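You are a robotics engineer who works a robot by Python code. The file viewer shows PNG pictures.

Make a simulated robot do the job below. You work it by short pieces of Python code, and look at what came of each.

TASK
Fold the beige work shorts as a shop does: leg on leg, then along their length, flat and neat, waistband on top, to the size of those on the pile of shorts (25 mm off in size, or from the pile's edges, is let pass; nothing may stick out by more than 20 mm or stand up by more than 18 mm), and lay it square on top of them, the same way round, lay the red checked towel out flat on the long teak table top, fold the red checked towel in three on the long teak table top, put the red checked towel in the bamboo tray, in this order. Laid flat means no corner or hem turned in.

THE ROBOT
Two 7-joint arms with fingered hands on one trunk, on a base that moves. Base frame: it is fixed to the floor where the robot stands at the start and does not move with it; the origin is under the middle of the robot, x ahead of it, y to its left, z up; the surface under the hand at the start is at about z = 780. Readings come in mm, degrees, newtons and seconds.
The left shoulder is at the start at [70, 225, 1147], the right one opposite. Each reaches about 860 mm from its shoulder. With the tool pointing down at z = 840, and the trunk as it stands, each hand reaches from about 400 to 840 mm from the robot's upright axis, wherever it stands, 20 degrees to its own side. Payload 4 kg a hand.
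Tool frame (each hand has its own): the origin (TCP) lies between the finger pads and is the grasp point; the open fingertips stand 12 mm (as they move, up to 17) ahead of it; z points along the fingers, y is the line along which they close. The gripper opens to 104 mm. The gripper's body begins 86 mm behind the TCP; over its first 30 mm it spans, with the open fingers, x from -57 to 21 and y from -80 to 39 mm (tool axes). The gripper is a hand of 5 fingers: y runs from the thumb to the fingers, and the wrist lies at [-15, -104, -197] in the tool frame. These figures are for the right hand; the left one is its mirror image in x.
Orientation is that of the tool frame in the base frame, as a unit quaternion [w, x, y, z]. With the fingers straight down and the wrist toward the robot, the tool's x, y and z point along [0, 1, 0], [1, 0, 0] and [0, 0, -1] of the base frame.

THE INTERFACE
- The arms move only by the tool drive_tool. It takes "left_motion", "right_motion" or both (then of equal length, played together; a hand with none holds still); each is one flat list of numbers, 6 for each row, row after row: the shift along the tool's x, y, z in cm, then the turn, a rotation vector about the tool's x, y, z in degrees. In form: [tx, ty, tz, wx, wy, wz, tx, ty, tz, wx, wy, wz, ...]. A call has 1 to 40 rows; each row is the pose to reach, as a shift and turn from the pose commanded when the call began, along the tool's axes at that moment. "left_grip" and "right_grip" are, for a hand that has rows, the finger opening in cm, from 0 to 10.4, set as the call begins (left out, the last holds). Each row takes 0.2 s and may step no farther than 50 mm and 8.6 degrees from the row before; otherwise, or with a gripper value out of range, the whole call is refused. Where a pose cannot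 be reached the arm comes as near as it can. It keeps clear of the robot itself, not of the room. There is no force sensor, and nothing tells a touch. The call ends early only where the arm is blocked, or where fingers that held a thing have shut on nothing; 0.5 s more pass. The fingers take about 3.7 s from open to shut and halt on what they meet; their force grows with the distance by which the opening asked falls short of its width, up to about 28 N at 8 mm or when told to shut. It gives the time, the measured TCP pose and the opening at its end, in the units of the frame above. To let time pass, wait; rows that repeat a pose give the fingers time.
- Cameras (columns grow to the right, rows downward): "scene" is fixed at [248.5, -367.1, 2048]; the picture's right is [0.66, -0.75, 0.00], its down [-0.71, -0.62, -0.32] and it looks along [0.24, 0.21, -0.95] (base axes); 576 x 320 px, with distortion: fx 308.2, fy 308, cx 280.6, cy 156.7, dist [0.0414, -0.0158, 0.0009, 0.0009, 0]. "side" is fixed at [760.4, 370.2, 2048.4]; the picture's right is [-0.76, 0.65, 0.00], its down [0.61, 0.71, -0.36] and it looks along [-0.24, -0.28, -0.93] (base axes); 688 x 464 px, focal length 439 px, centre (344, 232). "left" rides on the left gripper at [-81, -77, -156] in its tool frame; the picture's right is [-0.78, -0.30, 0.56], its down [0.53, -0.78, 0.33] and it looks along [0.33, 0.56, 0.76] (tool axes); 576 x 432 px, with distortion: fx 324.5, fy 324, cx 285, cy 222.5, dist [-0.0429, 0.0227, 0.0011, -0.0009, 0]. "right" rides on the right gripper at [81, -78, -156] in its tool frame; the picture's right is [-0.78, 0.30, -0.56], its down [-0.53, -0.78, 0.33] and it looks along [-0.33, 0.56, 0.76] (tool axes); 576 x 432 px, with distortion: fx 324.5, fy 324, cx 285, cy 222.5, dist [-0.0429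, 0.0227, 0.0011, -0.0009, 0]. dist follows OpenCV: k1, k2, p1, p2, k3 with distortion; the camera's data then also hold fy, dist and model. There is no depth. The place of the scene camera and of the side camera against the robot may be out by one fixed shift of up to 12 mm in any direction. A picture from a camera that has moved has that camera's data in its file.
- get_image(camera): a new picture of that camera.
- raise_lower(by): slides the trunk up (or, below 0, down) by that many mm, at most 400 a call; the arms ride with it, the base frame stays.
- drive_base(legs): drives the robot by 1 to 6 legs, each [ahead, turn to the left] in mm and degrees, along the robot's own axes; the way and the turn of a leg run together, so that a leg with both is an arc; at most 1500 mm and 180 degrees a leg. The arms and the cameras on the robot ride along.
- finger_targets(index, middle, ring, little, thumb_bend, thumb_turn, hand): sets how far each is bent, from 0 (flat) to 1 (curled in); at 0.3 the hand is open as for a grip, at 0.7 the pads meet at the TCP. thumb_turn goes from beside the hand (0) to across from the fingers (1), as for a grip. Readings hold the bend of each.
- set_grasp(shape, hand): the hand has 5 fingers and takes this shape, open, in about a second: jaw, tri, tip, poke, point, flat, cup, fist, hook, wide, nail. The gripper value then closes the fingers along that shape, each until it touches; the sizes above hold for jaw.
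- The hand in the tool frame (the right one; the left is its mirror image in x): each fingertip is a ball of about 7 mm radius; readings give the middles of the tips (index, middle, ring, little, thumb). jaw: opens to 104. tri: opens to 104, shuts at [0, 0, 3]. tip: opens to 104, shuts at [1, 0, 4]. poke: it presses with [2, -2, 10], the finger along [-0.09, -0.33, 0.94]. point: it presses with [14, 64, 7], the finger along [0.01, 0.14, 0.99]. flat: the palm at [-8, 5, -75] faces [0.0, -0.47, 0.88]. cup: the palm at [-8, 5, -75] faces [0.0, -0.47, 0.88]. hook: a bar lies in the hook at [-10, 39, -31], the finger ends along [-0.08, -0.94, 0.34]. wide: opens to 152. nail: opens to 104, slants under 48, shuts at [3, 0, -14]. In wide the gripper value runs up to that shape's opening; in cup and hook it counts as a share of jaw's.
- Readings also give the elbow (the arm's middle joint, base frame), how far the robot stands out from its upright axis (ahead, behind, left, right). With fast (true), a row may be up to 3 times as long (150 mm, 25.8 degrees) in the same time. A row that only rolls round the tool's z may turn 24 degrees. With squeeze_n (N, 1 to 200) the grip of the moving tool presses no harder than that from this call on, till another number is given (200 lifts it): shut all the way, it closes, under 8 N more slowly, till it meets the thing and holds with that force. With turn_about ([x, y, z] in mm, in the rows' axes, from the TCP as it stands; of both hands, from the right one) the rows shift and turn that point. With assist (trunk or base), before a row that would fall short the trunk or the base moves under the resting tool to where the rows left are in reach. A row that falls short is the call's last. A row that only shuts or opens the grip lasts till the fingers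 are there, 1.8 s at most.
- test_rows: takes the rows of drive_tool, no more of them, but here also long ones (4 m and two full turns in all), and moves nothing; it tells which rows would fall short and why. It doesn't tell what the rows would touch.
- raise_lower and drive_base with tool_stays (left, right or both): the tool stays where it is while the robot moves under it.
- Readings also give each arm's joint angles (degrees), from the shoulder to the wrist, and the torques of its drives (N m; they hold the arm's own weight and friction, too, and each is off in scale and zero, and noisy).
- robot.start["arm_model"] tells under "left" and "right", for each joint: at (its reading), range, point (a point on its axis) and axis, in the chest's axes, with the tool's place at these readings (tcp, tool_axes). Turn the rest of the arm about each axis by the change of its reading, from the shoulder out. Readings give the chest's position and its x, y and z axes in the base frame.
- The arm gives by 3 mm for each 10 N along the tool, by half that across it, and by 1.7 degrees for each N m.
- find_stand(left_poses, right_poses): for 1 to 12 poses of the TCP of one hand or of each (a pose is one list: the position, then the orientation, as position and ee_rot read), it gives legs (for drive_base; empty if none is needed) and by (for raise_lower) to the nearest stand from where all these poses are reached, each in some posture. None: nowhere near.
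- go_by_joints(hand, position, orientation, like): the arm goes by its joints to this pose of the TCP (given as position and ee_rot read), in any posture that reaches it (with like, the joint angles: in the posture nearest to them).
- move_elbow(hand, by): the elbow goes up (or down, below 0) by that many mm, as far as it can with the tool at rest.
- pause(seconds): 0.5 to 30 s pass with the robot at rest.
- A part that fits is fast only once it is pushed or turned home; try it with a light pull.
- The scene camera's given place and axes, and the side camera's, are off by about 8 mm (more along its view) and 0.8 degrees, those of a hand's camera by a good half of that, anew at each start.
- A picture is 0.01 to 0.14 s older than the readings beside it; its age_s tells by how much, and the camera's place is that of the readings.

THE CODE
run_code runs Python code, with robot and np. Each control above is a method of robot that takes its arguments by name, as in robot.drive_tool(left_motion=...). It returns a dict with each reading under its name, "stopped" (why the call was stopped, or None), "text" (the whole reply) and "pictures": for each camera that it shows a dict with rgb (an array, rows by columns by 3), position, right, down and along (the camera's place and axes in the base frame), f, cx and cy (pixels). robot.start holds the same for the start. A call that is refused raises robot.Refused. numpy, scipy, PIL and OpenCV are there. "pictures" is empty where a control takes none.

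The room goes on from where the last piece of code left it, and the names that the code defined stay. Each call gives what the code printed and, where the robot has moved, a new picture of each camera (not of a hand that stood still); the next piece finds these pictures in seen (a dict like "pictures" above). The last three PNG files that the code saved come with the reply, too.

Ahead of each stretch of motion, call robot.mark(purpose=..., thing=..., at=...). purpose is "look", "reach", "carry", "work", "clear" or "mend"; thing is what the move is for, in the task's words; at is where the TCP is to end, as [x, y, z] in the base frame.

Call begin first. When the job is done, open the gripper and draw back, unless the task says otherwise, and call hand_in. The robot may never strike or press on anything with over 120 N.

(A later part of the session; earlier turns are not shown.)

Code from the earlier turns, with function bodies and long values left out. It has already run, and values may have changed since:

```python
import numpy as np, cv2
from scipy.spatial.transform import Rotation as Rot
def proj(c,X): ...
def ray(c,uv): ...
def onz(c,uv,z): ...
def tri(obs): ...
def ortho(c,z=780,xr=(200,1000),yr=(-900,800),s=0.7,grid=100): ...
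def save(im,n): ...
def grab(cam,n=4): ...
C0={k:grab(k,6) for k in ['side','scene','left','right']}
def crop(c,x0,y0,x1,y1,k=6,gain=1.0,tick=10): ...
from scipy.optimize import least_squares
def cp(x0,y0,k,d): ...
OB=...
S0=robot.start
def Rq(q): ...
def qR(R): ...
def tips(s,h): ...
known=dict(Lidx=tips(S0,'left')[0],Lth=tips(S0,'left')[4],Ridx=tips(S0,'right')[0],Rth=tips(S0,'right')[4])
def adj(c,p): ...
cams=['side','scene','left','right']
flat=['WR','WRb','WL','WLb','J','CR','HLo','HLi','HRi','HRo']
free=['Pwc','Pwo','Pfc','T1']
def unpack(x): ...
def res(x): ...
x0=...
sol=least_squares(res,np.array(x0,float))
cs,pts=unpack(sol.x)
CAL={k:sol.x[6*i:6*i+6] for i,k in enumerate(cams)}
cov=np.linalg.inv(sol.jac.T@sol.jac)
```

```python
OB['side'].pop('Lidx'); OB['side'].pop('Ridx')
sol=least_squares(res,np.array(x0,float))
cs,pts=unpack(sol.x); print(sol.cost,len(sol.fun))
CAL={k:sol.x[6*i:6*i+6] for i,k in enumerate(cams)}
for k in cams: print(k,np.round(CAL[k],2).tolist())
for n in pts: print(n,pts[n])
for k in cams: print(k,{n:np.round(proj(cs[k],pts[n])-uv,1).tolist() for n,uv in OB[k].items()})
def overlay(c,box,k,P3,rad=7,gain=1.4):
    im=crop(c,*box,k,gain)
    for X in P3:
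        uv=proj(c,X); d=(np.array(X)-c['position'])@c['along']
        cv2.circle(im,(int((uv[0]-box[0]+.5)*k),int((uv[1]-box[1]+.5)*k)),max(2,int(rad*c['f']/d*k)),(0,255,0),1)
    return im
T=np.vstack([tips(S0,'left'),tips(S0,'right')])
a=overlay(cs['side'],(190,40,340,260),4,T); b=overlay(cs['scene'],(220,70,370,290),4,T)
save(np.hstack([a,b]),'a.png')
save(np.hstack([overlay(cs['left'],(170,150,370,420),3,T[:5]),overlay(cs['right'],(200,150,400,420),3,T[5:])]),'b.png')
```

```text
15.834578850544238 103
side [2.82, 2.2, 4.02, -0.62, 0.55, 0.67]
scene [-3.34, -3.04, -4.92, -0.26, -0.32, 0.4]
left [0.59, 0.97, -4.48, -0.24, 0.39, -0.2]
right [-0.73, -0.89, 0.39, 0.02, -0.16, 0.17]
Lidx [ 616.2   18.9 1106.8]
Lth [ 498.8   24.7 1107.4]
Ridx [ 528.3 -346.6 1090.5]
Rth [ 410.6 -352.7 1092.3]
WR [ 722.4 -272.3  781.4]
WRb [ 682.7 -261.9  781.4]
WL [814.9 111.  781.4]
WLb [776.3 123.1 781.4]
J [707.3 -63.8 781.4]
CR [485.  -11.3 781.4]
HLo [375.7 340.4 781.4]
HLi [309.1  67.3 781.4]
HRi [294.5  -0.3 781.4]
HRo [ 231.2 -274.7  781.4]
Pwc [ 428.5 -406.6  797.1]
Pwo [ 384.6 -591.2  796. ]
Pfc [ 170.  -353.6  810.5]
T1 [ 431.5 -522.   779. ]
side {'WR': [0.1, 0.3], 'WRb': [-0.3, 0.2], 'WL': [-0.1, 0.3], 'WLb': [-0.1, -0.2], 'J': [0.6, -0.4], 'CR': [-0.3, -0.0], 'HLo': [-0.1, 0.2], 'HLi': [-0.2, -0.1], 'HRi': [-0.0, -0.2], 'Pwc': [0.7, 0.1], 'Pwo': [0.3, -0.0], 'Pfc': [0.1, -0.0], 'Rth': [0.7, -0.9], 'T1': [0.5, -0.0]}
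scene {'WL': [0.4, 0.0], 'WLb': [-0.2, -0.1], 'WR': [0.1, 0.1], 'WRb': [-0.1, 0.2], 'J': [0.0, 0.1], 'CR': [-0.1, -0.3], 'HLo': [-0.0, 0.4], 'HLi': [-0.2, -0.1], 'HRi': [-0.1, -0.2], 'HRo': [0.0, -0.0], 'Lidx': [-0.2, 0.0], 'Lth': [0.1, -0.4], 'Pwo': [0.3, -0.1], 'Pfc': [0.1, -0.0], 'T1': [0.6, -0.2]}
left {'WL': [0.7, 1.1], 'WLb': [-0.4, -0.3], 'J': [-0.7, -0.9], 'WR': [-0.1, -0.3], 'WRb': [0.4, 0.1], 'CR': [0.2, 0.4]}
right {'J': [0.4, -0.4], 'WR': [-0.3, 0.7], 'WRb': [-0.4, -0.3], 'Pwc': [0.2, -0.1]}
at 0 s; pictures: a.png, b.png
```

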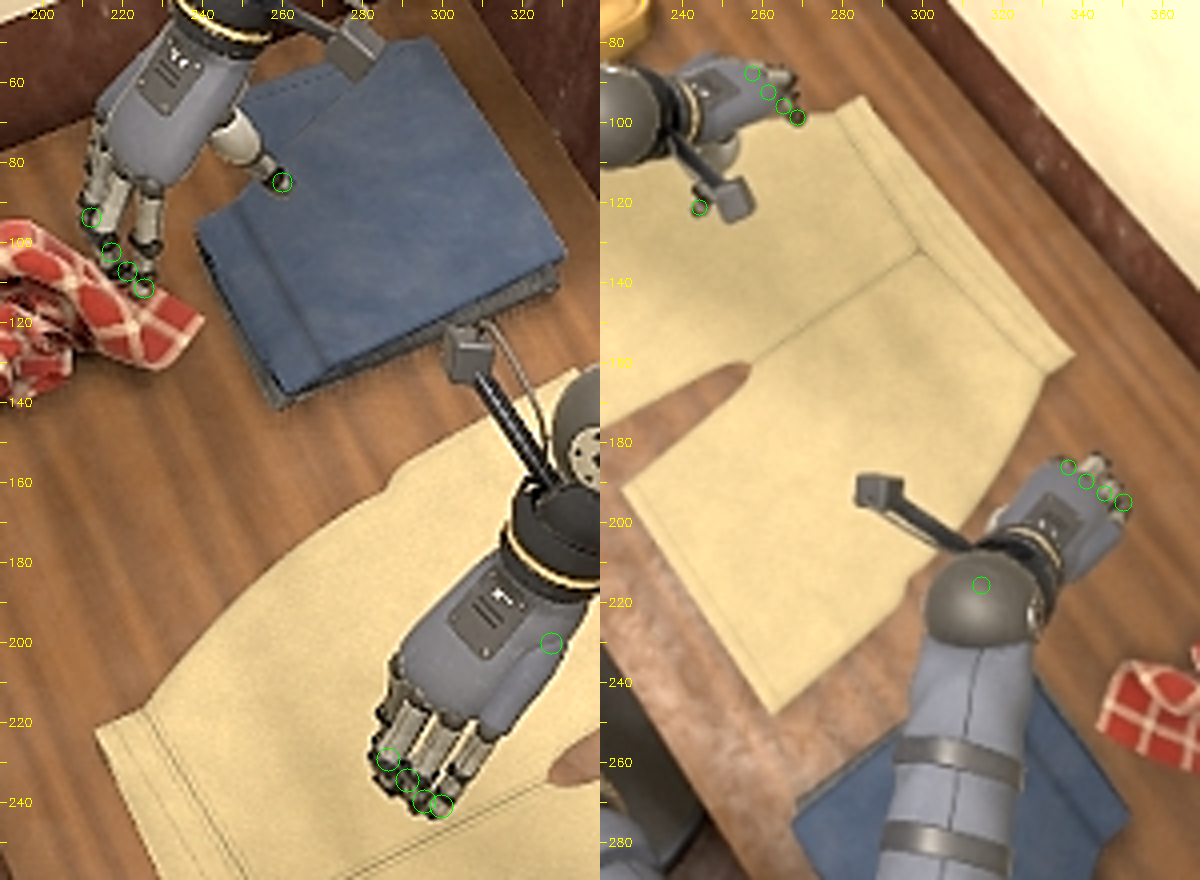

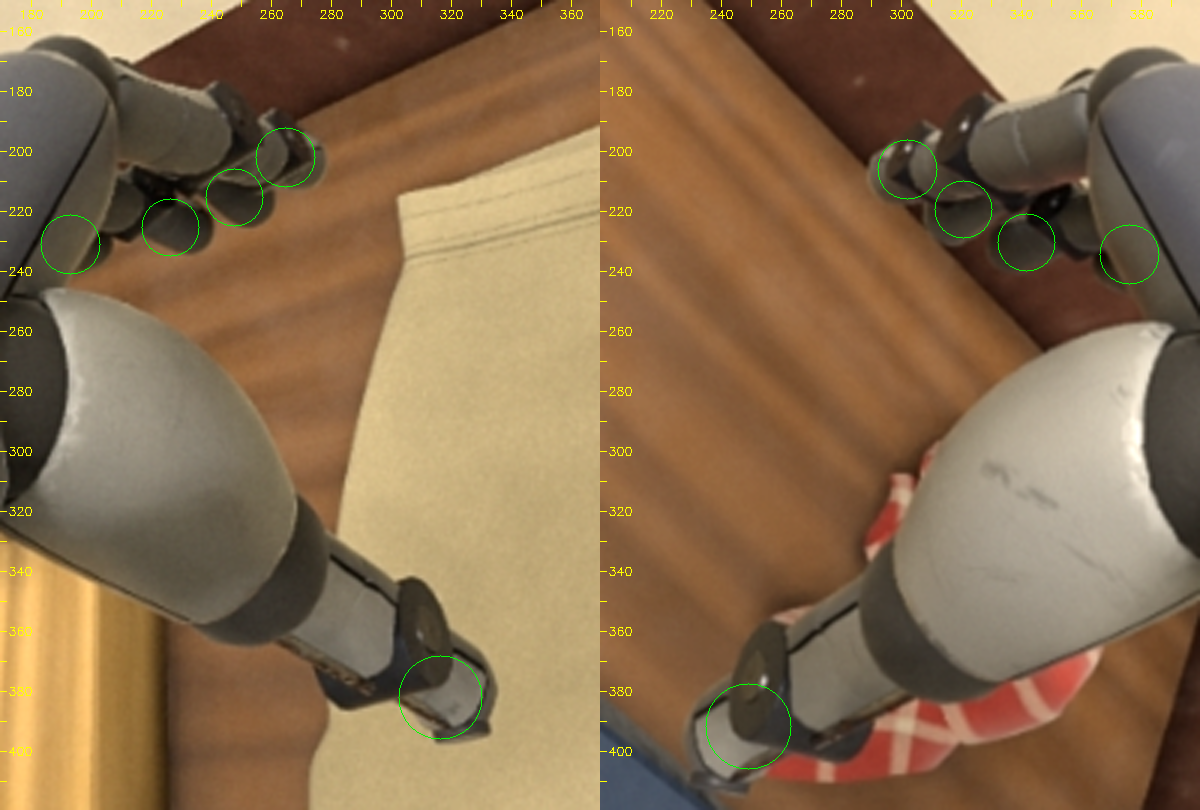

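```python
sd,sc=cs['side'],cs['scene']
def s2(p): return (p[0]/2-.5,p[1]/2-.5)
tb=onz(sd,[s2(p) for p in [(256,207),(606,68),(1137,890),(555,927)]],779); print('table corners',tb)
e=tb[2]-tb[1]; TH=np.degrees(np.arctan2(e[1],e[0]))-90; e2=tb[3]-tb[0]; print(TH,np.degrees(np.arctan2(e2[1],e2[0]))-90)
TH=-12.4
RT=Rot.from_euler('z',TH,degrees=True).as_matrix()
def B(p): return np.asarray(p,float)@RT.T   # table frame -> base
def U(p): return np.asarray(p,float)@RT     # base -> table frame
print(U(tb))
for n in pts: print(n,U(pts[n]))
print('tray rim',U(onz(sd,[s2(p) for p in [(698,770),(945,630),(1065,822)]],825)))
print('white table',U(onz(sd,[s2(p) for p in [(984,618),(1170,898),(1375,393)]],770)))
print('floor right wall',U(onz(sd,[s2(p) for p in [(725,243),(790,212)]],0)),'back',U(onz(sd,[s2(p) for p in [(1078,325),(1175,470)]],0)))
def cal(c,k): return adj(c,CAL[k])
def orthoT(c,z=781,ur=(100,900),vr=(-800,800),s=0.8,grid=100,gain=1.25,marks=()):
    us=ur[1]-(np.arange(int((ur[1]-ur[0])*s)))/s; vs=vr[1]-(np.arange(int((vr[1]-vr[0])*s)))/s
    X,Y=np.meshgrid(us,vs,indexing='ij')
    uv=proj(c,B(np.stack([X,Y,np.full_like(X,z)],-1))).astype(np.float32)
    im=cv2.remap(np.ascontiguousarray(c['rgb']),uv[...,0],uv[...,1],cv2.INTER_CUBIC)
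    im=np.clip(im*float(gain),0,255).astype(np.uint8)
    if grid:
        ov=im.copy()
        gu=range(int(np.ceil(ur[0]/grid))*grid,int(ur[1])+1,grid); gv=range(int(np.ceil(vr[0]/grid))*grid,int(vr[1])+1,grid)
        for x in gu:
            r=int(round((ur[1]-x)*s)); cv2.line(ov,(0,r),(im.shape[1],r),(0,255,255),1)
        for y in gv:
            r=int(round((vr[1]-y)*s)); cv2.line(ov,(r,0),(r,im.shape[0]),(0,255,255),1)
        im=cv2.addWeighted(im,0.75,ov,0.25,0)
        for x in gu: cv2.putText(im,str(x),(2,int((ur[1]-x)*s)-2),0,0.38,(255,255,255),1)
        for y in gv: cv2.putText(im,str(y),(int((vr[1]-y)*s)+2,12),0,0.38,(255,255,255),1)
    for m in marks:
        m=np.atleast_2d(m); q=np.stack([(vr[1]-m[:,1])*s,(ur[1]-m[:,0])*s],-1).round().astype(np.int32)
        if len(q)==1: cv2.circle(im,tuple(int(a) for a in q[0]),4,(0,255,0),1)
        else: cv2.polylines(im,[q],True,(0,255,0),1)
    return im
save(orthoT(sd,vr=(-800,900),s=0.75),'a.png'); save(orthoT(sc,vr=(-800,900),s=0.75),'b.png')
save(np.hstack([orthoT(c,z=803,ur=(180,560),vr=(-680,-250),s=1.5,grid=50,gain=1.6) for c in (sd,sc)]),'c.png')
```

```text
table corners [[ 687.2 -832.7  779. ]
 [  34.8 -675.1  779. ]
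 [ 390.5  848.6  779. ]
 [ 987.1  380.9  779. ]]
-13.141722108162938 -13.882871095049737
[[ 849.9 -665.7  779. ]
 [ 179.  -651.9  779. ]
 [ 199.2  912.7  779. ]
 [ 882.3  584.   779. ]]
Lidx [ 597.8  150.8 1106.8]
Lth [ 481.9  131.2 1107.4]
Ridx [ 590.4 -225.1 1090.5]
Rth [ 476.8 -256.3 1092.3]
WR [ 764.1 -110.8  781.4]
WRb [ 723.  -109.2  781.4]
WL [772.  283.4 781.4]
WLb [731.7 287.  781.4]
J [704.5  89.6 781.4]
CR [476.2  93.1 781.4]
HLo [293.9 413.2 781.4]
HLi [287.4 132.1 781.4]
HRi [287.7  62.9 781.4]
HRo [ 284.8 -218.7  781.4]
Pwc [ 505.8 -305.1  797.1]
Pwo [ 502.6 -494.8  796. ]
Pfc [ 241.9 -308.8  810.5]
T1 [ 533.5 -417.2  779. ]
tray rim [[630.  507.1 825. ]
 [240.5 512.4 825. ]
 [246.6 791.2 825. ]]
white table [[ 161.6  524.9  770. ]
 [ 164.1  943.9  770. ]
 [-602.9  532.1  770. ]]
floor right wall [[-123.2 -667.6   -0. ]
 [-333.3 -669.1    0. ]] back [[-817.6    6.3    0. ]
 [-774.8  451.4    0. ]]
at 0 s; pictures: a.png, b.png, c.png
```

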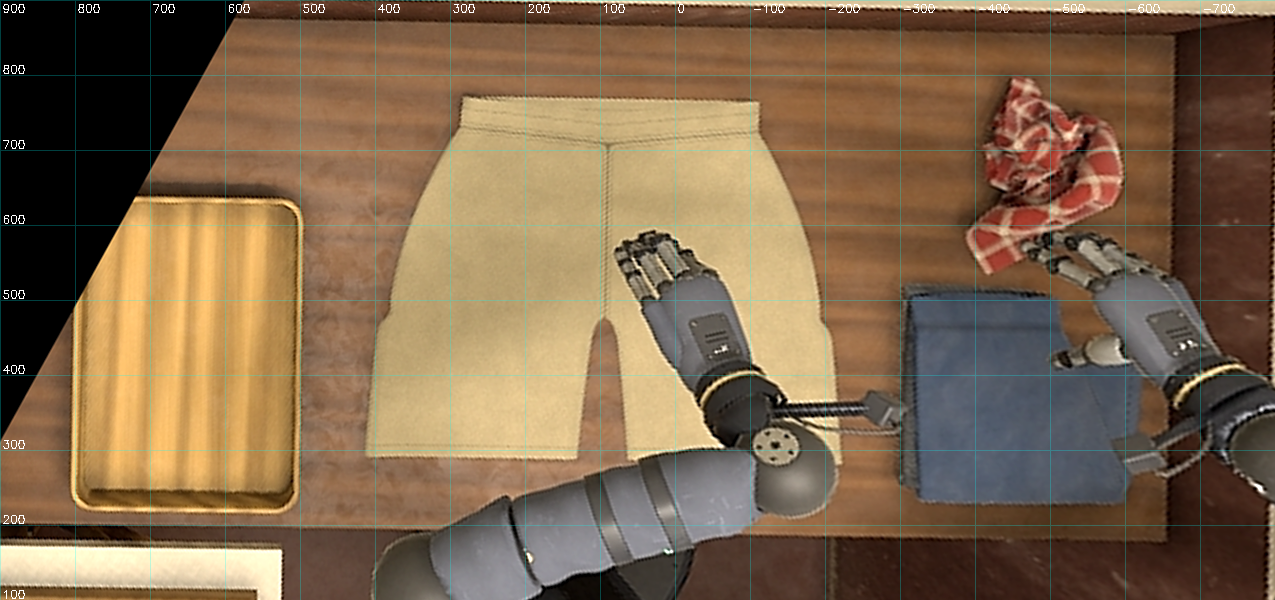

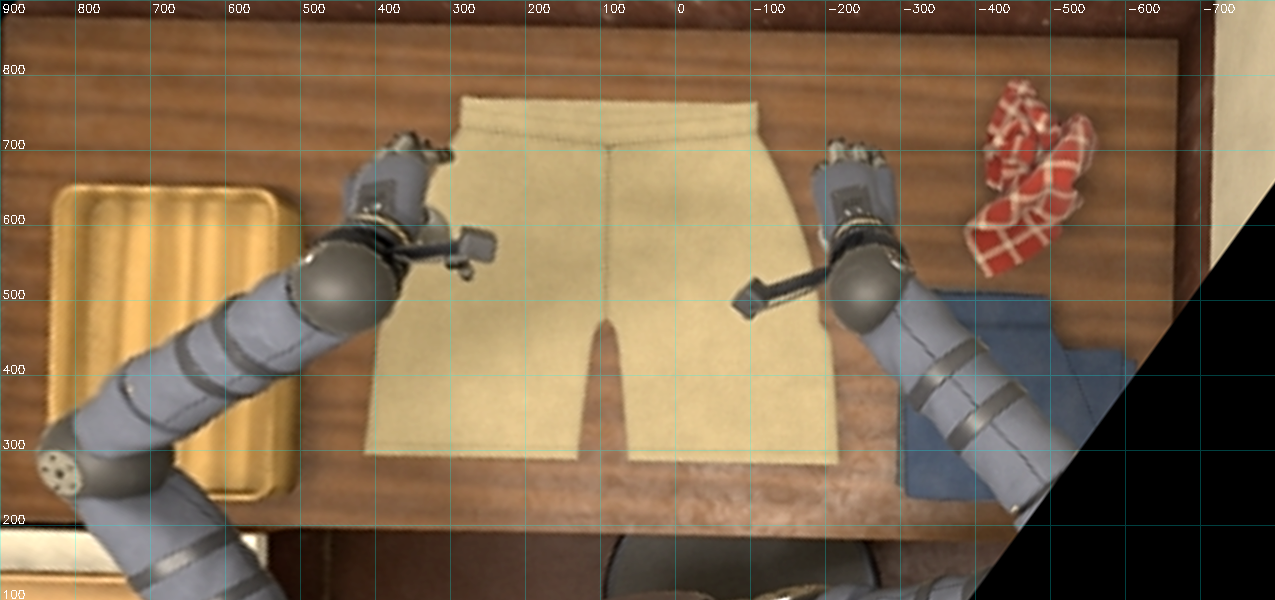

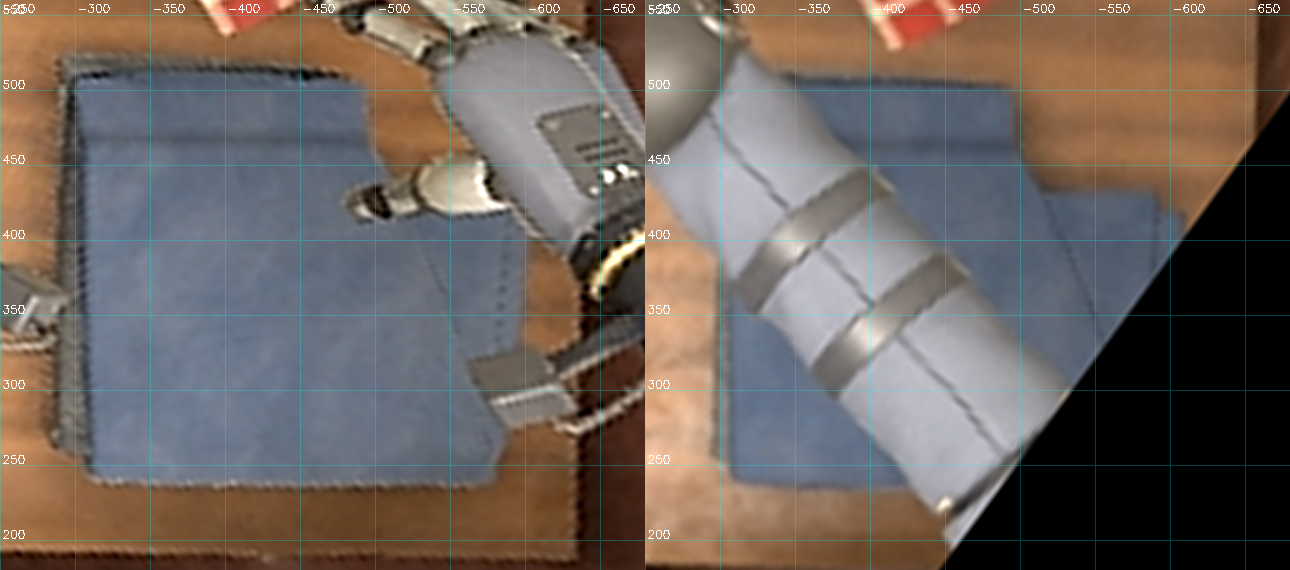

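```python
TH=-13.3; RT=Rot.from_euler('z',TH,degrees=True).as_matrix()
for n in pts: print(n,U(pts[n]))
AM=robot.start['arm_model']
def rotm(a,t):
    K=np.array([[0,-a[2],a[1]],[a[2],0,-a[0]],[-a[1],a[0],0]]); return np.eye(3)+np.sin(t)*K+(1-np.cos(t))*K@K
MD={h:dict(at=np.array(AM[h]['at']),rg=np.array(AM[h]['range']),pt=np.array(AM[h]['point']),ax=np.array(AM[h]['axis'])/np.linalg.norm(AM[h]['axis'],axis=1)[:,None],tcp=np.array(AM[h]['tcp']),R=np.array(AM[h]['tool_axes']).T) for h in AM}
def fk(h,q):
    m=MD[h]; R=np.eye(3); t=np.zeros(3); Ps=[];As=[]
    for i in range(7):
        Ps.append(R@m['pt'][i]+t); As.append(R@m['ax'][i])
        Ri=rotm(m['ax'][i],np.radians(q[i]-m['at'][i])); t=R@(m['pt'][i]-Ri@m['pt'][i])+t; R=R@Ri
    return R@m['tcp']+t,R@m['R'],np.array(Ps),np.array(As)
def ik(h,p,R,q0,it=60,mid=0.0):
    q=np.array(q0,float); m=MD[h]
    for k in range(it):
        t,Rc,Ps,As=fk(h,q)
        e=np.r_[(p-t)/200,Rot.from_matrix(R@Rc.T).as_rotvec()]
        if np.linalg.norm(e)<1e-3 and k>0: break
        J=np.vstack([np.cross(As,t-Ps).T/200,As.T])
        dq=J.T@np.linalg.solve(J@J.T+1e-3*np.eye(6),e); n=np.abs(dq).max()
        if n>0.3: dq*=0.3/n
        q=np.clip(q+np.degrees(dq),m['rg'][:,0]+2,m['rg'][:,1]-2)
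    return q,np.linalg.norm(e)
R0=np.array([[0,1,0],[1,0,0],[0,0,-1.]]).T
def Rz(a): return Rot.from_euler('z',a,degrees=True).as_matrix()
def Rx(a): return Rot.from_euler('x',a,degrees=True).as_matrix()
def Ry(a): return Rot.from_euler('y',a,degrees=True).as_matrix()
def ori(yaw=0,leanR=0,leanB=0):
    # table frame: yaw of the hand, then lean of the hand's body to the right (-v) and back (-u)
    return Rx(leanR)@Ry(-leanB)@Rz(yaw)@R0
def pose(p,R): return list(map(float,B(p)))+qR(RT@R)
m=MD['left']; print(np.linalg.norm(m['pt'][3]-m['pt'][1]),np.linalg.norm(m['pt'][5]-m['pt'][3]))
def arc(u,v0,v1,h,n=5): return [np.array([u,v0+(v1-v0)*(1-np.cos(a))/2,795+h*np.sin(a)]) for a in np.linspace(0,np.pi,n)]
W=arc(735,290,-95,130); H=arc(315,410,-205,220)
for lean in (0,30):
  ls=np.linspace(0,lean,5)
  for name,Lp,Rp in (('R far',H,W),('L far',W,H)):
    r=robot.find_stand(left_poses=[pose(p,ori(-90,l)) for p,l in zip(Lp,ls)],right_poses=[pose(p,ori(90,l)) for p,l in zip(Rp,ls)])
    print(lean,name,r['text'])
```

```text
Lidx [ 595.3  160.1 1106.8]
Lth [ 479.7  138.8 1107.4]
Ridx [ 593.9 -215.8 1090.5]
Rth [ 480.7 -248.8 1092.3]
WR [765.7 -98.8 781.4]
WRb [724.7 -97.8 781.4]
WL [767.5 295.5 781.4]
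WLb [727.1 298.4 781.4]
J [703.  100.6 781.4]
CR [474.6 100.6 781.4]
HLo [287.3 417.7 781.4]
HLi [285.3 136.6 781.4]
HRi [286.7  67.4 781.4]
HRo [ 288.2 -214.2  781.4]
Pwc [ 510.5 -297.1  797.1]
Pwo [ 510.3 -486.8  796. ]
Pfc [ 246.7 -305.   810.5]
T1 [ 540.  -408.8  779. ]
330.5965214578036 310.6264798757505
0 R far legs: None
by: None
0 L far legs: None
by: None
30 R far legs: None
by: None
30 L far legs: None
by: None
at 0 s; pictures: scene, side
```

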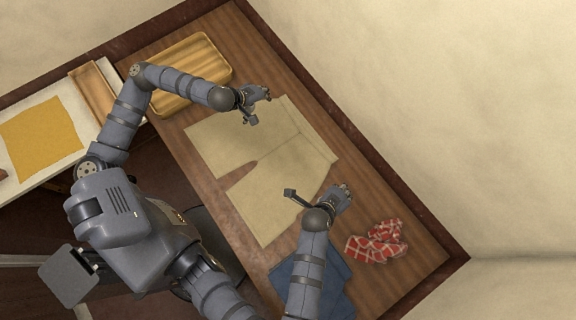

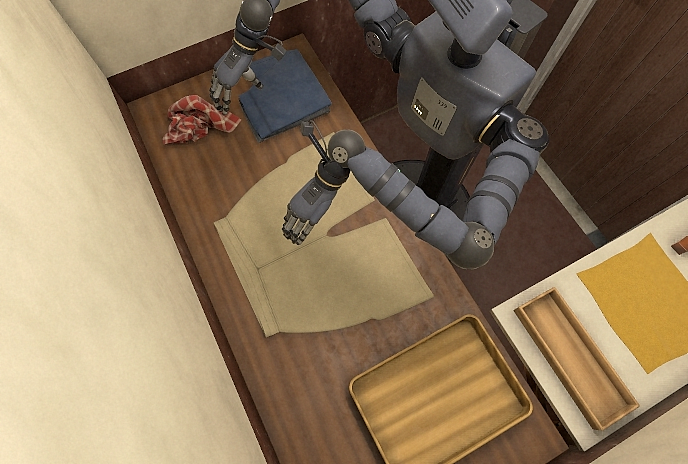

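```python
np.set_printoptions(precision=3)
for h in ('left','right'):
    t,R,Ps,As=fk(h,np.zeros(7)); print(h,t,'\n',R,'\n',Ps.round(1),'\n',As)
np.set_printoptions(precision=1)
for hand,p,R in [('left',(315,410,795),ori(-90)),('left',(315,-205,795),ori(-90)),('left',(315,100,1000),ori(-90)),('left',(735,290,795),ori(-90)),('left',(735,-95,795),ori(-90)),('right',(735,290,795),ori(90)),('right',(735,-95,795),ori(90)),('right',(315,410,795),ori(90)),('right',(315,-205,795),ori(90))]:
    print(hand,p,robot.find_stand(**{hand+'_poses':[pose(p,R)]})['text'].replace('\n',' '))
```

```text
left [  34.512  209.898 -860.658] 
 [[-0.     0.799 -0.602]
 [ 1.    -0.    -0.   ]
 [-0.    -0.602 -0.799]] 
 [[  69.8  155.1   -0.3]
 [  69.7  225.1   -0.3]
 [  69.8  225.1  -99.3]
 [  89.8  225.  -330.3]
 [  69.8  225.  -429.5]
 [  69.8  225.  -640.3]
 [  69.7  225.  -695.2]] 
 [[ 0. -1.  0.]
 [ 1.  0.  0.]
 [-0.  0.  1.]
 [-0. -1.  0.]
 [-0.  0.  1.]
 [ 0. -1.  0.]
 [-0.  0.  1.]]
right [  34.408 -209.997 -860.642] 
 [[-0.     0.799 -0.602]
 [ 1.    -0.    -0.   ]
 [-0.    -0.602 -0.799]] 
 [[  69.8 -154.9   -0.3]
 [  69.8 -224.9   -0.3]
 [  69.8 -224.9  -99.3]
 [  89.9 -224.9 -330.2]
 [  69.7 -225.  -429.4]
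 [  69.8 -225.  -640.2]
 [  69.7 -225.  -695.3]] 
 [[ 0. -1.  0.]
 [-1.  0. -0.]
 [ 0. -0. -1.]
 [ 0. -1.  0.]
 [ 0. -0. -1.]
 [ 0. -1.  0.]
 [ 0. -0. -1.]]
left (315, 410, 795) legs: [] by: 0.0
left (315, -205, 795) legs: [] by: 0.0
left (315, 100, 1000) legs: [] by: 0.0
left (735, 290, 795) legs: [[225.0, 0.0], [0.0, -15.0]] by: 0.0
left (735, -95, 795) legs: [[0.0, -45.0], [212.1, 0.0], [0.0, 30.0]] by: -100.0
right (735, 290, 795) legs: [[0.0, 33.7], [270.4, 0.0], [0.0, -33.7]] by: 0.0
right (735, -95, 795) legs: [[150.0, 0.0]] by: 0.0
right (315, 410, 795) legs: [[0.0, -90.0], [-75.0, 0.0], [0.0, 90.0]] by: 0.0
right (315, -205, 795) legs: [] by: 0.0
at 0 s; pictures: scene, side
```

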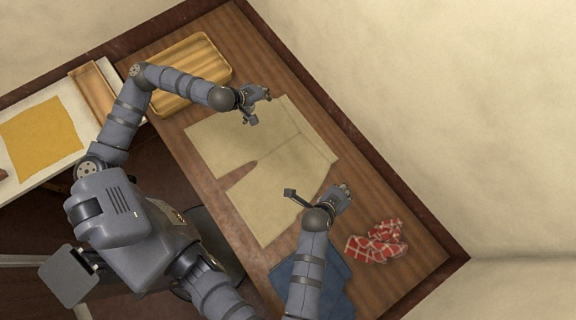

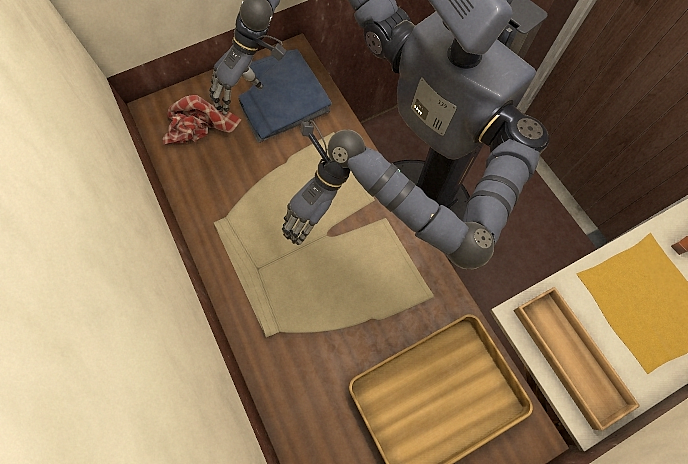

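```python
RZ0=np.array([[0,0.7986,-0.6018],[1,0,0],[0,-0.6018,-0.7986]])
q4s=np.radians(np.linspace(7.3,150,600))
def w4(q): return np.stack([20+(-20*np.cos(q)+310*np.sin(q)),0*q,-330+(-20*np.sin(q)-310*np.cos(q))],-1)
d4=np.linalg.norm(w4(q4s),axis=1)
PH=np.radians(np.arange(-180,180,6.))
def ika(h,p,R,ph=PH):
    """chest-frame pose -> joint sets over the swivel; returns q (n,7), elbow (n,3), wrist, limit margin"""
    sg=1 if h=='left' else -1
    S=np.array([69.8,225*sg,-0.3]); Wr=p+R@np.array([15*sg,-104.4,-197.2]); d=Wr-S; L=np.linalg.norm(d)
    if L>d4[0] or L<d4[-1]: return None
    q4=np.interp(L,d4[::-1],q4s[::-1]); w=w4(np.array(q4)); n=d/L; w/=np.linalg.norm(w)
    a=np.array([0,0,-1.]); a=a-n*(a@n); a/=np.linalg.norm(a); b=np.cross(n,a)
    e=np.array([20,0,-330.]); e0=e-w*(e@w); e0/=np.linalg.norm(e0)
    F0=np.stack([w,e0,np.cross(w,e0)],1)
    E=np.cos(ph)[:,None]*a+np.sin(ph)[:,None]*b
    F=np.stack([np.tile(n,(len(ph),1)),E,np.cross(n,E)],2)
    R3=F@F0.T
    eu=Rot.from_matrix(R3).as_euler('YXZ',degrees=True)
    R4=R3@Ry(-np.degrees(q4)); Rw=np.transpose(R4,(0,2,1))@(R@RZ0.T)
    ew=Rot.from_matrix(Rw).as_euler('ZYZ',degrees=True)
    wrap=lambda x:(x+180)%360-180
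    out=[]
    for s1 in (0,1):
        e1=eu if s1==0 else np.stack([wrap(eu[:,0]+180),wrap(180-eu[:,1]),wrap(eu[:,2]+180)],1)
        for s2_ in (0,1):
            e2=ew if s2_==0 else np.stack([wrap(ew[:,0]+180),-ew[:,1],wrap(ew[:,2]+180)],1)
            out.append(np.stack([-e1[:,0],sg*e1[:,1],sg*e1[:,2],np.full(len(ph),np.degrees(q4)),sg*e2[:,0],-e2[:,1],sg*e2[:,2]],1))
    q=np.vstack(out); El=np.tile(S+R3@e,(4,1))
    rg=MD[h]['rg']; mg=np.minimum(q-rg[:,0],rg[:,1]-q).min(1)
    return q,El,Wr,mg
for h in ('left','right'):
    q,El,Wr,mg=ika(h,MD[h]['tcp'],MD[h]['R']); i=np.abs(q-MD[h]['at']).sum(1).argmin(); print(q[i],MD[h]['at'],El[i])
def drawbox(im,c,lo,hi,k=2,col=(0,255,0)):
    import itertools
    V=np.array(list(itertools.product(*zip(lo,hi))),float); uv=(proj(c,V)+.5)*k
    for i in range(8):
        for j in range(i):
            if (V[i]!=V[j]).sum()==1: cv2.line(im,tuple(int(a) for a in uv[i]),tuple(int(a) for a in uv[j]),col,1)
for c,nm in ((sd,'a.png'),(sc,'b.png')):
    im=cv2.resize(np.clip(c['rgb']*1.6,0,255).astype(np.uint8),None,fx=2,fy=2)
    drawbox(im,c,(-100,-160,900),(120,160,1230)); drawbox(im,c,(-200,-60,300),(-60,60,900),col=(255,0,0))
    save(im,nm)
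```

```text
[100.5  21.1 -74.7  97.   66.  -97.5  71. ] [101.3  21.2 -75.7  97.   66.7 -96.8  71.3] [378.5 325.6  62.3]
[  0.5 122.1   8.4 119.4  99.8 -50.6  38.7] [  0.7 122.4   8.1 119.3 100.1 -50.2  38.6] [  87.9 -503.   177.7]
at 0 s; pictures: a.png, b.png
```

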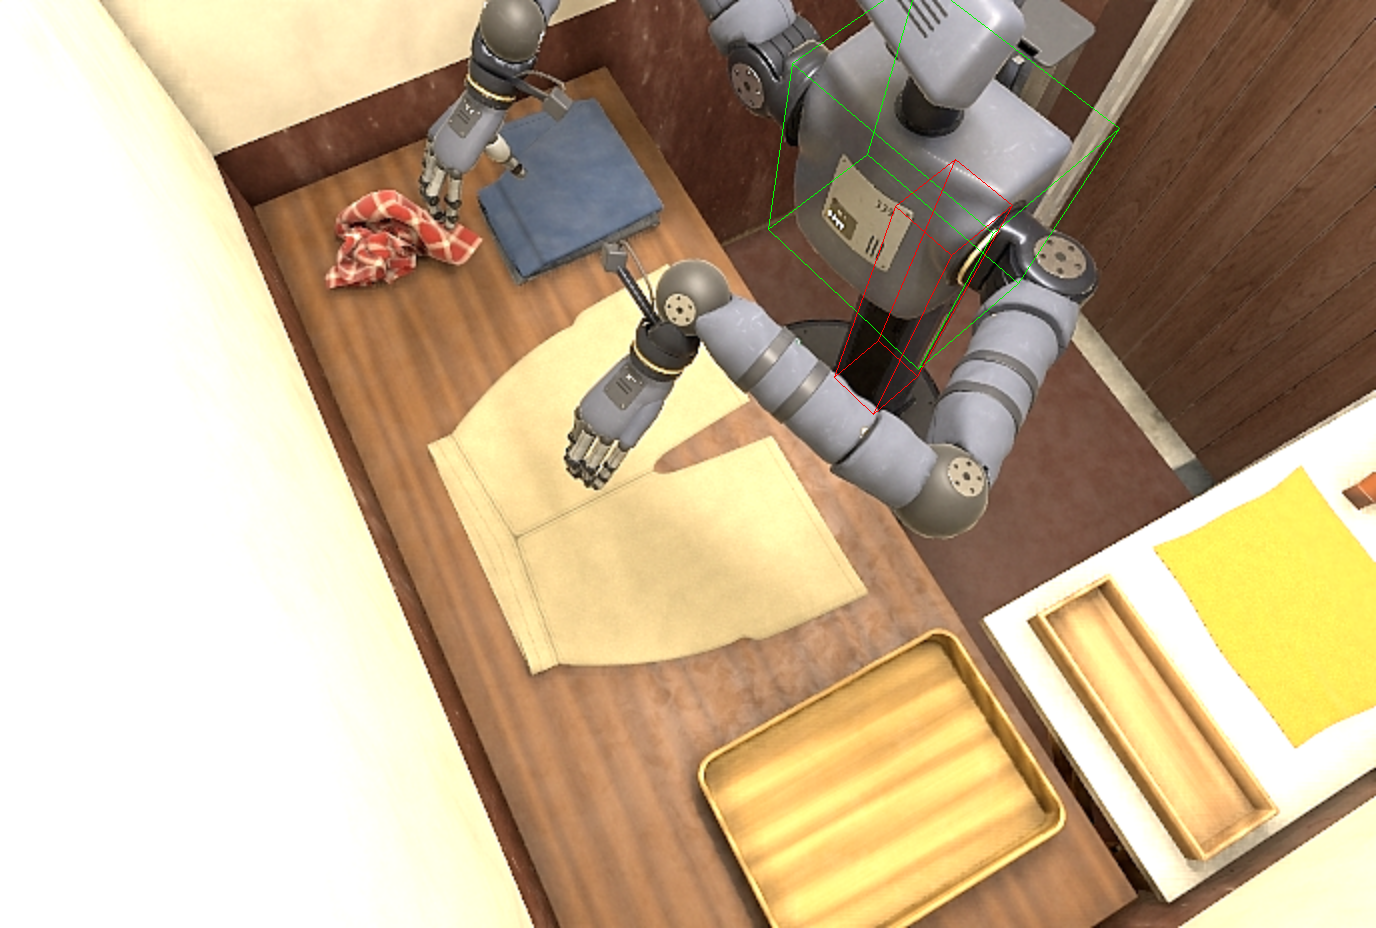

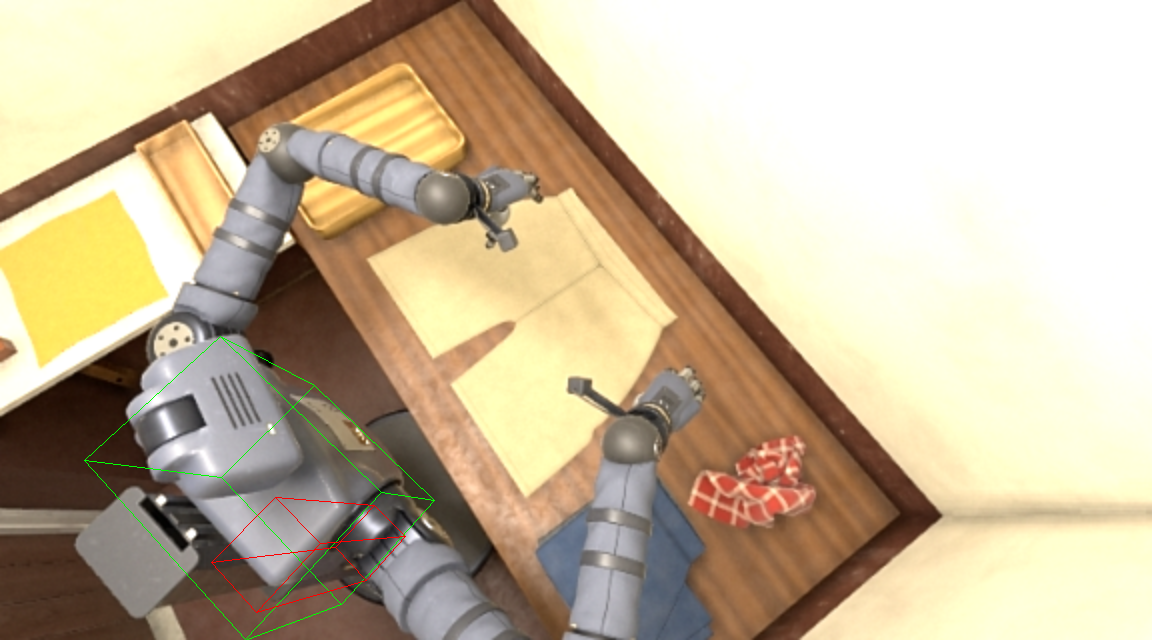

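```python
def boxd(Pn,lo,hi):
    d=np.maximum(np.maximum(lo-Pn,Pn-hi),0); return np.linalg.norm(d,axis=-1)
TS=np.linspace(0,1,6)
def armsol(h,p,R,st,minmg=6,ph=PH):
    """p,R in table frame; st=(u,v,heading,z). gives q, sphere centres (table frame), radii, score"""
    Rb=Rz(st[2]); o=np.array([st[0],st[1],st[3]]); pc=Rb.T@(np.array(p)-o); Rc=Rb.T@R
    r=ika(h,pc,Rc,ph)
    if r is None: return None
    q,El,Wr,mg=r; k=mg>minmg
    if not k.any(): return None
    q,El,mg=q[k],El[k],mg[k]; sg=1 if h=='left' else -1
    S=np.array([69.8,225*sg,0]); n=len(q)
    up=S+(El-S)[:,None]*TS[None,2:,None]; fo=El[:,None]+(Wr-El)[:,None]*TS[None,1:,None]
    hd=pc+np.array([[15*sg,-70,-150],[15*sg,-25,-100],[15*sg,30,-55],[0,-30,-45],[-81*sg,-77,-156]])@Rc.T
    Pn=np.concatenate([up,fo,np.tile(hd,(n,1,1))],1); rad=np.array([55]*4+[48]*5+[45,48,40,25,25])
    cl=np.minimum(boxd(Pn,np.array([-100,-150,-250]),np.array([120,150,90])),boxd(Pn,np.array([-80,-90,90]),np.array([130,90,350])))-rad
    Pw=Pn@Rb.T+o
    env=np.minimum(np.minimum(Pw[...,1]+665,872-Pw[...,0]),np.where(np.arange(14)<10,Pw[...,2]-810,1e3))-rad
    sc_=np.minimum(np.minimum(cl.min(1),env.min(1)),3*mg)
    return q,Pw,rad,sc_
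def pairscore(a,b):
    ia=np.argsort(-a[3])[:12]; ib=np.argsort(-b[3])[:12]
    D=np.linalg.norm(a[1][ia][:,None,:,None]-b[1][ib][None,:,None,:],axis=-1)-a[2][:,None]-b[2][None]
    s=np.minimum(np.minimum(D.min((2,3)),a[3][ia][:,None]),b[3][ib][None]); i,j=np.unravel_index(s.argmax(),s.shape)
    return s[i,j],a[0][ia[i]],b[0][ib[j]]
def reachm(h,p,R,st):
    Rb=Rz(st[2]); sg=1 if h=='left' else -1
    S=np.array([st[0],st[1],st[3]])+Rb@np.array([69.8,225*sg,0]); L=np.linalg.norm(np.array(p)+R@np.array([15*sg,-104.4,-197.2])-S)
    return min(632-L,L-240)
def evalst(Lp,Rp,st,thr=0):
    rm=min([reachm('left',p,R,st) for p,R in Lp]+[reachm('right',p,R,st) for p,R in Rp])*2
    if rm<thr: return rm-100
    s=rm
    for (pl,Rl),(pr,Rr) in zip(Lp,Rp):
        a=armsol('left',pl,Rl,st); b=armsol('right',pr,Rr,st)
        if a is None or b is None: return -99
        s=min(s,pairscore(a,b)[0])
        if s<thr: return s
    return s
import itertools,time
t0=time.time(); out=[]
for far in ('right','left'):
  for yf,yn in itertools.product((90,-90),(90,-90)):
    for lb in (0,20):
      ls=np.linspace(0,25,5)
      Wp=[(p,ori(yf,l,lb)) for p,l in zip(W,ls)]; Hp=[(p,ori(yn,l,0)) for p,l in zip(H,ls)]
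      Lp,Rp=(Hp,Wp) if far=='right' else (Wp,Hp)
      best=(-1e9,None)
      for st in itertools.product(range(-20,200,40),range(-150,350,50),range(-45,46,15),(1080,1150,1230,1310)):
          s=evalst(Lp,Rp,st,max(best[0],-60))
          if s>best[0]: best=(s,st)
      print(far,yf,yn,lb,round(best[0]),best[1],round(time.time()-t0))
```

```text
right 90 90 0 -99 (20, -100, 45, 1080) 0
right 90 90 20 -99 (20, -150, 45, 1080) 1
right 90 -90 0 -47 (180, -100, 45, 1310) 2
right 90 -90 20 -35 (140, -150, 30, 1150) 4
right -90 90 0 -99 (180, -50, 45, 1080) 4
right -90 90 20 -99 (100, -50, 45, 1080) 4
right -90 -90 0 -99 (20, 100, 45, 1080) 5
right -90 -90 20 -99 (-20, 50, 45, 1080) 5
left 90 90 0 -99 (60, 0, -45, 1080) 5
left 90 90 20 -99 (-20, 50, -45, 1080) 6
left 90 -90 0 -99 (180, 150, -45, 1080) 6
left 90 -90 20 -99 (100, 150, -45, 1080) 6
left -90 90 0 -46 (140, 250, -45, 1230) 7
left -90 90 20 -25 (100, 300, -45, 1150) 7
left -90 -90 0 -99 (20, 200, -45, 1080) 8
left -90 -90 20 -99 (20, 200, -45, 1080) 8
at 0 s; pictures: none, as the robot has not moved
```

```python
from scipy.optimize import differential_evolution
def mk(far,x,uf,un,vf,vn,n=5):
    yf0,yf1,yn0,yn1,lb0,lb1,lr_f,lr_n,lbn=x
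    Wp=[(p,ori(y,l,b)) for p,y,l,b in zip(arc(uf,vf,200-vf,130,n),np.linspace(yf0,yf1,n),np.linspace(0,lr_f,n),np.linspace(lb0,lb1,n))]
    Hp=[(p,ori(y,l,b)) for p,y,l,b in zip(arc(un,vn,200-vn,220,n),np.linspace(yn0,yn1,n),np.linspace(0,lr_n,n),np.linspace(0,lbn,n))]
    return (Hp,Wp) if far=='right' else (Wp,Hp)
for far,sg in (('right',1),('left',-1)):
  for uf,un,vf,vn in ((735,315,290,410),(710,345,300,405)):
    def f(x):
        Lp,Rp=mk(far,x[4:],uf,un,vf,vn); return -evalst(Lp,Rp,x[:4],-80)
    bd=[(-50,220),(-250,280),(-70,70),(1070,1440)]+[sorted((sg*65,sg*100))]*2+[sorted((-sg*65,-sg*110))]*2+[(0,20),(0,30),(0,25),(0,25),(-20,20)]
    t0=time.time(); r=differential_evolution(f,bd,maxiter=40,popsize=8,seed=1,polish=False,tol=0)
    print(far,uf,un,round(-r.fun),r.x.round(0),round(time.time()-t0))
```

```text
right 735 315 30 [  95. -151.   35. 1080.   71.   95.  -82.  -98.   19.   16.    9.    2.  -17.] 24
right 710 345 37 [ 104. -178.   37. 1076.   67.   86.  -69.  -92.   20.   17.    9.    1.  -15.] 31
left 735 315 24 [  53.  235.  -18. 1078.  -77.  -68.  105.   81.   14.   28.    5.   13.   15.] 17
left 710 345 34 [  84.  278.  -21. 1082.  -77.  -72.  105.   92.   13.   25.    1.   13.   -2.] 19
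at 0 s; pictures: none, as the robot has not moved
```

```python
def mk2(x,n=7,uf=730,un=322):
    yf0,yf1,yn0,yn1,lb0,lb1,lr_f,lr_n,lbn=x
    Wp=[(p,ori(y,l,b)) for p,y,l,b in zip(arc(uf,272,-85,165,n),np.linspace(yf0,yf1,n),np.linspace(0,lr_f,n),np.linspace(lb0,lb1,n))]
    Hp=[(p,ori(y,l,b)) for p,y,l,b in zip(arc(un,388,-200,275,n),np.linspace(yn0,yn1,n),np.linspace(0,lr_n,n),np.linspace(0,lbn,n))]
    return Wp,Hp
def f(x):
    Lp,Rp=mk2(x[4:]); return -evalst(Lp,Rp,x[:4],-80)+0.3*(abs(x[4]+90)+abs(x[5]+90)+abs(x[6]-90)+abs(x[7]-90))+0.6*x[8]+0.3*x[9]+0.2*abs(x[12])
bd=[(0,160),(100,260),(-45,10),(1075,1250),(-95,-70),(-95,-70),(75,105),(75,105),(0,15),(0,25),(0,20),(0,20),(-10,15)]
r=differential_evolution(f,bd,maxiter=70,popsize=8,seed=2,polish=False,tol=0); X=r.x; print(r.fun,X.round(0))
Lp,Rp=mk2(X[4:])
for a,b in zip(Lp,Rp):
    s,ql,qr=pairscore(armsol('left',*a,X[:4]),armsol('right',*b,X[:4])); print(round(s),round(reachm('left',*a,X[:4])),round(reachm('right',*b,X[:4])),ql.round(0),qr.round(0))
```

```text
-15.955273709325631 [  61.  172.   -7. 1077.  -91.  -74.  100.   90.    0.   25.    0.    8.    1.]
32 38 196 [ 76.  29. -75.  51. 110. -72. -70.] [  83.  -11. -100.  102.   75.  -47.   11.]
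33 62 153 [  97.   32. -104.   62.  131.  -60.  -65.] [114.  -4. -97. 112. 102. -36.  11.]
35 70 102 [ 96.  27. -90.  65. 114. -62. -48.] [ 141.   17. -105.  123.  149.  -31.  -23.]
40 62 63 [ 94.  17. -82.  62. 100. -61. -37.] [ 140.   49. -103.  131.  149.  -52.  -31.]
37 46 59 [ 94.   5. -88.  55.  95. -52. -29.] [ 138.   79. -109.  132.  145.  -74.  -46.]
42 28 87 [ 89.  -6. -91.  46.  85. -43. -23.] [-43.  81.  56. 126. 132. -85. -66.]
32 18 129 [  82.  -11. -101.   41.   79.  -31.  -15.] [-39.  72.  31. 117. 118. -80. -85.]
at 0 s; pictures: none, as the robot has not moved
```

```python
from scipy.spatial.transform import Slerp
from scipy.interpolate import PchipInterpolator
ST=dict(S0); CMD={}
def meas(h,s=None):
    s=s or ST; return U(s[h+'_position']),RT.T@Rq(s[h+'_ee_rot'])
def stand(s=None):
    s=s or ST; ax=np.array(s['chest axes']); p=U(s['chest position']); return np.array([p[0],p[1],np.degrees(np.arctan2(ax[0][1],ax[0][0]))-TH,p[2]])
def sync(hs=('left','right')):
    for h in hs: CMD[h]=meas(h)
sync()
def rows(start,ps):
    p0,Ra=start; out=[]
    for p,R in ps: out+=list(Ra.T@(np.array(p)-p0)/10)+list(Rot.from_matrix(Ra.T@R).as_rotvec(degrees=True))
    return [float(round(v,4)) for v in out]
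def spline(ws,s):
    k=np.arange(len(ws)); Pn=np.array([w[0] for w in ws],float)
    pp=PchipInterpolator(k,Pn)(s) if len(ws)>2 else Pn[0]+(Pn[1]-Pn[0])*s[:,None]
    RR=Slerp(k,Rot.from_matrix([w[1] for w in ws]))(np.clip(s,0,len(ws)-1))
    return pp,RR
def plan(wl=None,wr=None,v=35,w=6.5,ease=True,start=None,nmin=1):
    """waypoints -> synchronised rows of poses (table frame)"""
    start=start or CMD; Wd={h:[start[h]]+list(x) for h,x in (('left',wl),('right',wr)) if x}
    n=max(len(x) for x in Wd.values()); s=np.linspace(0,1,60*n); cost=np.zeros(len(s)-1)+1e-6
    for h,x in Wd.items():
        pp,RR=spline(x,s*(len(x)-1)); cost=np.maximum(cost,np.maximum(np.linalg.norm(np.diff(pp,axis=0),axis=1)/v,np.degrees((RR[:-1].inv()*RR[1:]).magnitude())/w))
    c=np.r_[0,np.cumsum(cost)]; N=max(nmin,int(np.ceil(c[-1]+(1.2 if ease and c[-1]>2 else 0))))
    wt=np.ones(N)
    if ease and N>3: wt[0]=0.55; wt[-1]=0.35; wt[-2]=0.8
    while wt.max()/wt.sum()*c[-1]>1.15: wt=np.insert(wt,len(wt)//2,1.)
    si=np.interp(np.cumsum(wt)/wt.sum()*c[-1],c,s); out={}
    for h,x in Wd.items():
        pp,RR=spline(x,si*(len(x)-1)); out[h]=list(zip(pp,RR.as_matrix()))
    return out
def show(r=None):
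    r=r or ST
    print('t',r['time'],'stopped',r['stopped'],'stand',stand(r))
    for h in ('left','right'):
        p,R=meas(h,r); print(' ',h,p,'err',p-CMD[h][0],round(np.degrees(Rot.from_matrix(R.T@CMD[h][1]).magnitude()),1),'gap',r[h+'_finger_gap'],'elbow',U(r[h+'_elbow']).round(0),'q',np.round(r[h+'_joint angles']))
def upd(r):
    global ST
    ST={**ST,**r}; return r
def run(pl,lg=None,rg=None,quiet=False,**kw):
    N=len(next(iter(pl.values())))
    nch=int(np.ceil(N/40)); cuts=np.linspace(0,N,nch+1).astype(int)
    for a,b in zip(cuts[:-1],cuts[1:]):
        args=dict(kw)
        for h,ps in pl.items(): args[h+'_motion']=rows(CMD[h],ps[a:b])
        if a==0:
            if lg is not None: args['left_grip']=lg/10
            if rg is not None: args['right_grip']=rg/10
        r=upd(robot.drive_tool(**args))
        if r['stopped']:
            print(r['text']); sync(list(pl)); break
        for h,ps in pl.items(): CMD[h]=(np.array(ps[b-1][0],float),ps[b-1][1])
    if not quiet: show()
    return r
def rel(pR,st):
    """pose wanted from stand st -> the same pose relative to the present stand"""
    now=stand(); Rr=Rz(now[2]-st[2]); return (Rr@(np.array(pR[0])-np.array([st[0],st[1],st[3]]))+np.array([now[0],now[1],now[3]]),Rr@pR[1])
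def test(wl=None,wr=None,st=None):
    a={}
    for h,x in (('left',wl),('right',wr)):
        if x: a[h+'_motion']=rows(CMD[h],[rel(p,st) if st is not None else p for p in x])
    t=robot.test_rows(**a)['text']; print(t); return t
def mark(purpose,thing,p): robot.mark(purpose=purpose,thing=thing,at=[float(round(v,1)) for v in B(p)])
up=lambda pR,dz:(np.array(pR[0])+[0,0,dz],pR[1])
stA=np.array([60,172,-7,1080.])
Lp,Rp=mk2([-90,-76,98,90,0,22,0,8,0])
test([up(Lp[0],80)]+Lp,[up(Rp[0],80)]+Rp,stA)
```

```text
right hand would fall short: row 1, 2, 3, 4, 5 (row 1: joint 1, 2 at its end (1 is at the shoulder); short by 258.0 mm and 41.0 degrees; another posture of the arm reaches the last pose; with assist the robot looks for a place from which the rows are in reach)
left fingertips at the last pose, as now bent (base frame): [[712.0, -230.0, 863.0], [727.0, -225.0, 868.0], [741.0, -220.0, 878.0], [746.0, -213.0, 901.0], [677.0, -118.0, 855.0]]
right fingertips at the last pose, as now bent (base frame): [[292.0, -280.0, 867.0], [309.0, -277.0, 866.0], [326.0, -275.0, 870.0], [342.0, -278.0, 889.0], [313.0, -395.0, 852.0]]
at 0 s; pictures: scene, side
```

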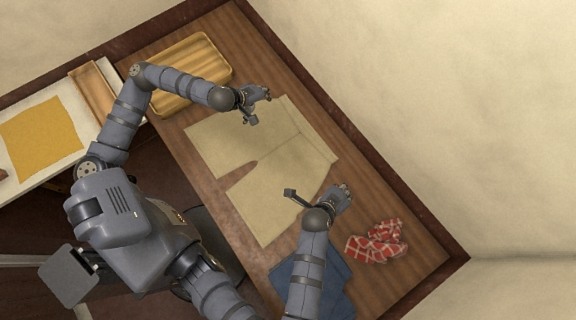

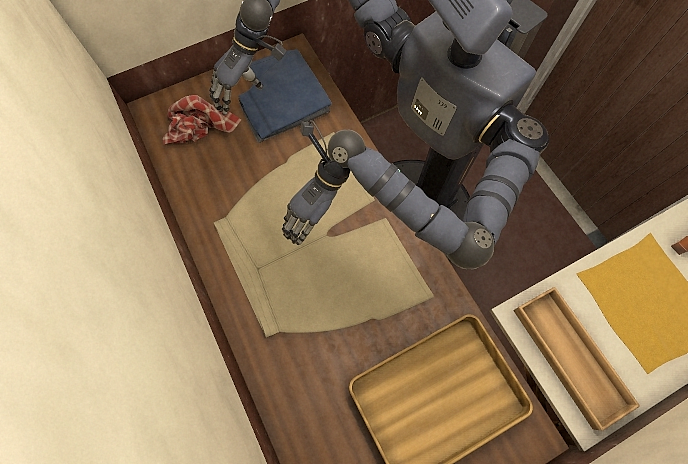

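```python
PHf=np.radians(np.arange(-180,180,3.))
def dp(h,ps,st,other=None,q0=None,step=22):
    sols=[armsol(h,p,R,st if np.ndim(st)==1 else st[i],3,PHf) for i,(p,R) in enumerate(ps)]
    if any(s is None for s in sols): return -99,[i for i,s in enumerate(sols) if s is None]
    scs=[]
    for i,s in enumerate(sols):
        v=s[3].copy()
        if other is not None:
            D=np.linalg.norm(s[1][:,:,None]-other[i][None,None],axis=-1)-s[2][:,None]-s[2][None]; v=np.minimum(v,D.min((1,2)))
        scs.append(v)
    best=scs[0].copy(); back=[]
    if q0 is not None: best[np.abs(sols[0][0]-q0).max(1)>step]=-999
    for i in range(1,len(sols)):
        d=np.abs(sols[i][0][:,None]-sols[i-1][0][None]).max(2); M=np.where(d<step,best[None]-1e-3*d,-999); j=M.argmax(1); back.append(j); best=np.minimum(M.max(1),scs[i])+1e-3*scs[i]
    k=best.argmax(); sc_=best[k]; idx=[k]
    for j in back[::-1]: idx.append(j[idx[-1]])
    idx=idx[::-1]
    return sc_,[(s[0][k],s[1][k],v[k]) for s,k,v in zip(sols,idx,scs)]
Ld,Rd=mk2([-90,-76,98,90,0,22,0,8,0],n=25)
sl,pl_=dp('left',Ld,stA); sr,pr_=dp('right',Rd,stA,[a[1] for a in pl_]); print(sl,sr)
for a in pr_[::3]: print(a[0].round(0),a[1][3].round(0),round(a[2]))
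for pre in ([(np.array([560,-50,900.]),ori(30))],[(np.array([520,-100,880.]),ori(0)),(np.array([520,100,880.]),ori(40))],[(np.array([700,0,1000.]),ori(20,0,30)),(np.array([560,250,900.]),ori(60,0,10))]):
    test(None,pre+[up(Rp[0],80)]+Rp,stA)
```

```text
30.509878252413003 19.204846532908856
[  82.  -12. -100.  102.   73.  -47.   13.] [ 426.  -12. 1033.] 30
[ 91.  -7. -88. 109.  83. -54.  15.] [ 432.  -39. 1088.] 32
[ 99.   4. -77. 117.  95. -60.  14.] [ 425. -105. 1136.] 26
[ 98.  20. -63. 125. 108. -69.   9.] [ 400. -192. 1132.] 39
[ 89.  38. -47. 131. 120. -80.  -0.] [ 346. -283. 1090.] 40
[ 71.  59. -30. 132. 130. -89. -18.] [ 243. -356. 1038.] 36
[ 41.  88. -20. 129. 138. -82. -54.] [  88. -390. 1078.] 45
[ 33. 103. -40. 123. 141. -71. -85.] [  42. -380. 1138.] 63
[ 21.  98. -47. 116. 136. -61. -99.] [  64. -387. 1113.] 79
right hand would fall short: row 2, 3, 4, 5, 6 (row 2: joint 1, 2 at its end (1 is at the shoulder); short by 300.0 mm and 41.0 degrees; another posture of the arm reaches the last pose; with assist the robot looks for a place from which the rows are in reach)
right fingertips at the last pose, as now bent (base frame): [[292.0, -280.0, 867.0], [309.0, -277.0, 866.0], [326.0, -275.0, 870.0], [342.0, -278.0, 889.0], [313.0, -395.0, 852.0]]
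right hand would fall short: row 2, 3, 4, 5, 6, 7 (row 2: joint 1, 2 at its end (1 is at the shoulder); short by 7.0 mm and 1.0 degrees; another posture of the arm reaches the last pose; with assist the robot looks for a place from which the rows are in reach)
right fingertips at the last pose, as now bent (base frame): [[292.0, -280.0, 867.0], [309.0, -277.0, 866.0], [326.0, -275.0, 870.0], [342.0, -278.0, 889.0], [313.0, -395.0, 852.0]]
right hand would fall short: row 2, 3, 4, 5, 6, 7 (row 2: joint 1, 2 at its end (1 is at the shoulder); short by 215.0 mm and 32.0 degrees; another posture of the arm reaches the last pose; with assist the robot looks for a place from which the rows are in reach)
right fingertips at the last pose, as now bent (base frame): [[292.0, -280.0, 867.0], [309.0, -277.0, 866.0], [326.0, -275.0, 870.0], [342.0, -278.0, 889.0], [313.0, -395.0, 852.0]]
at 0 s; pictures: scene, side
```

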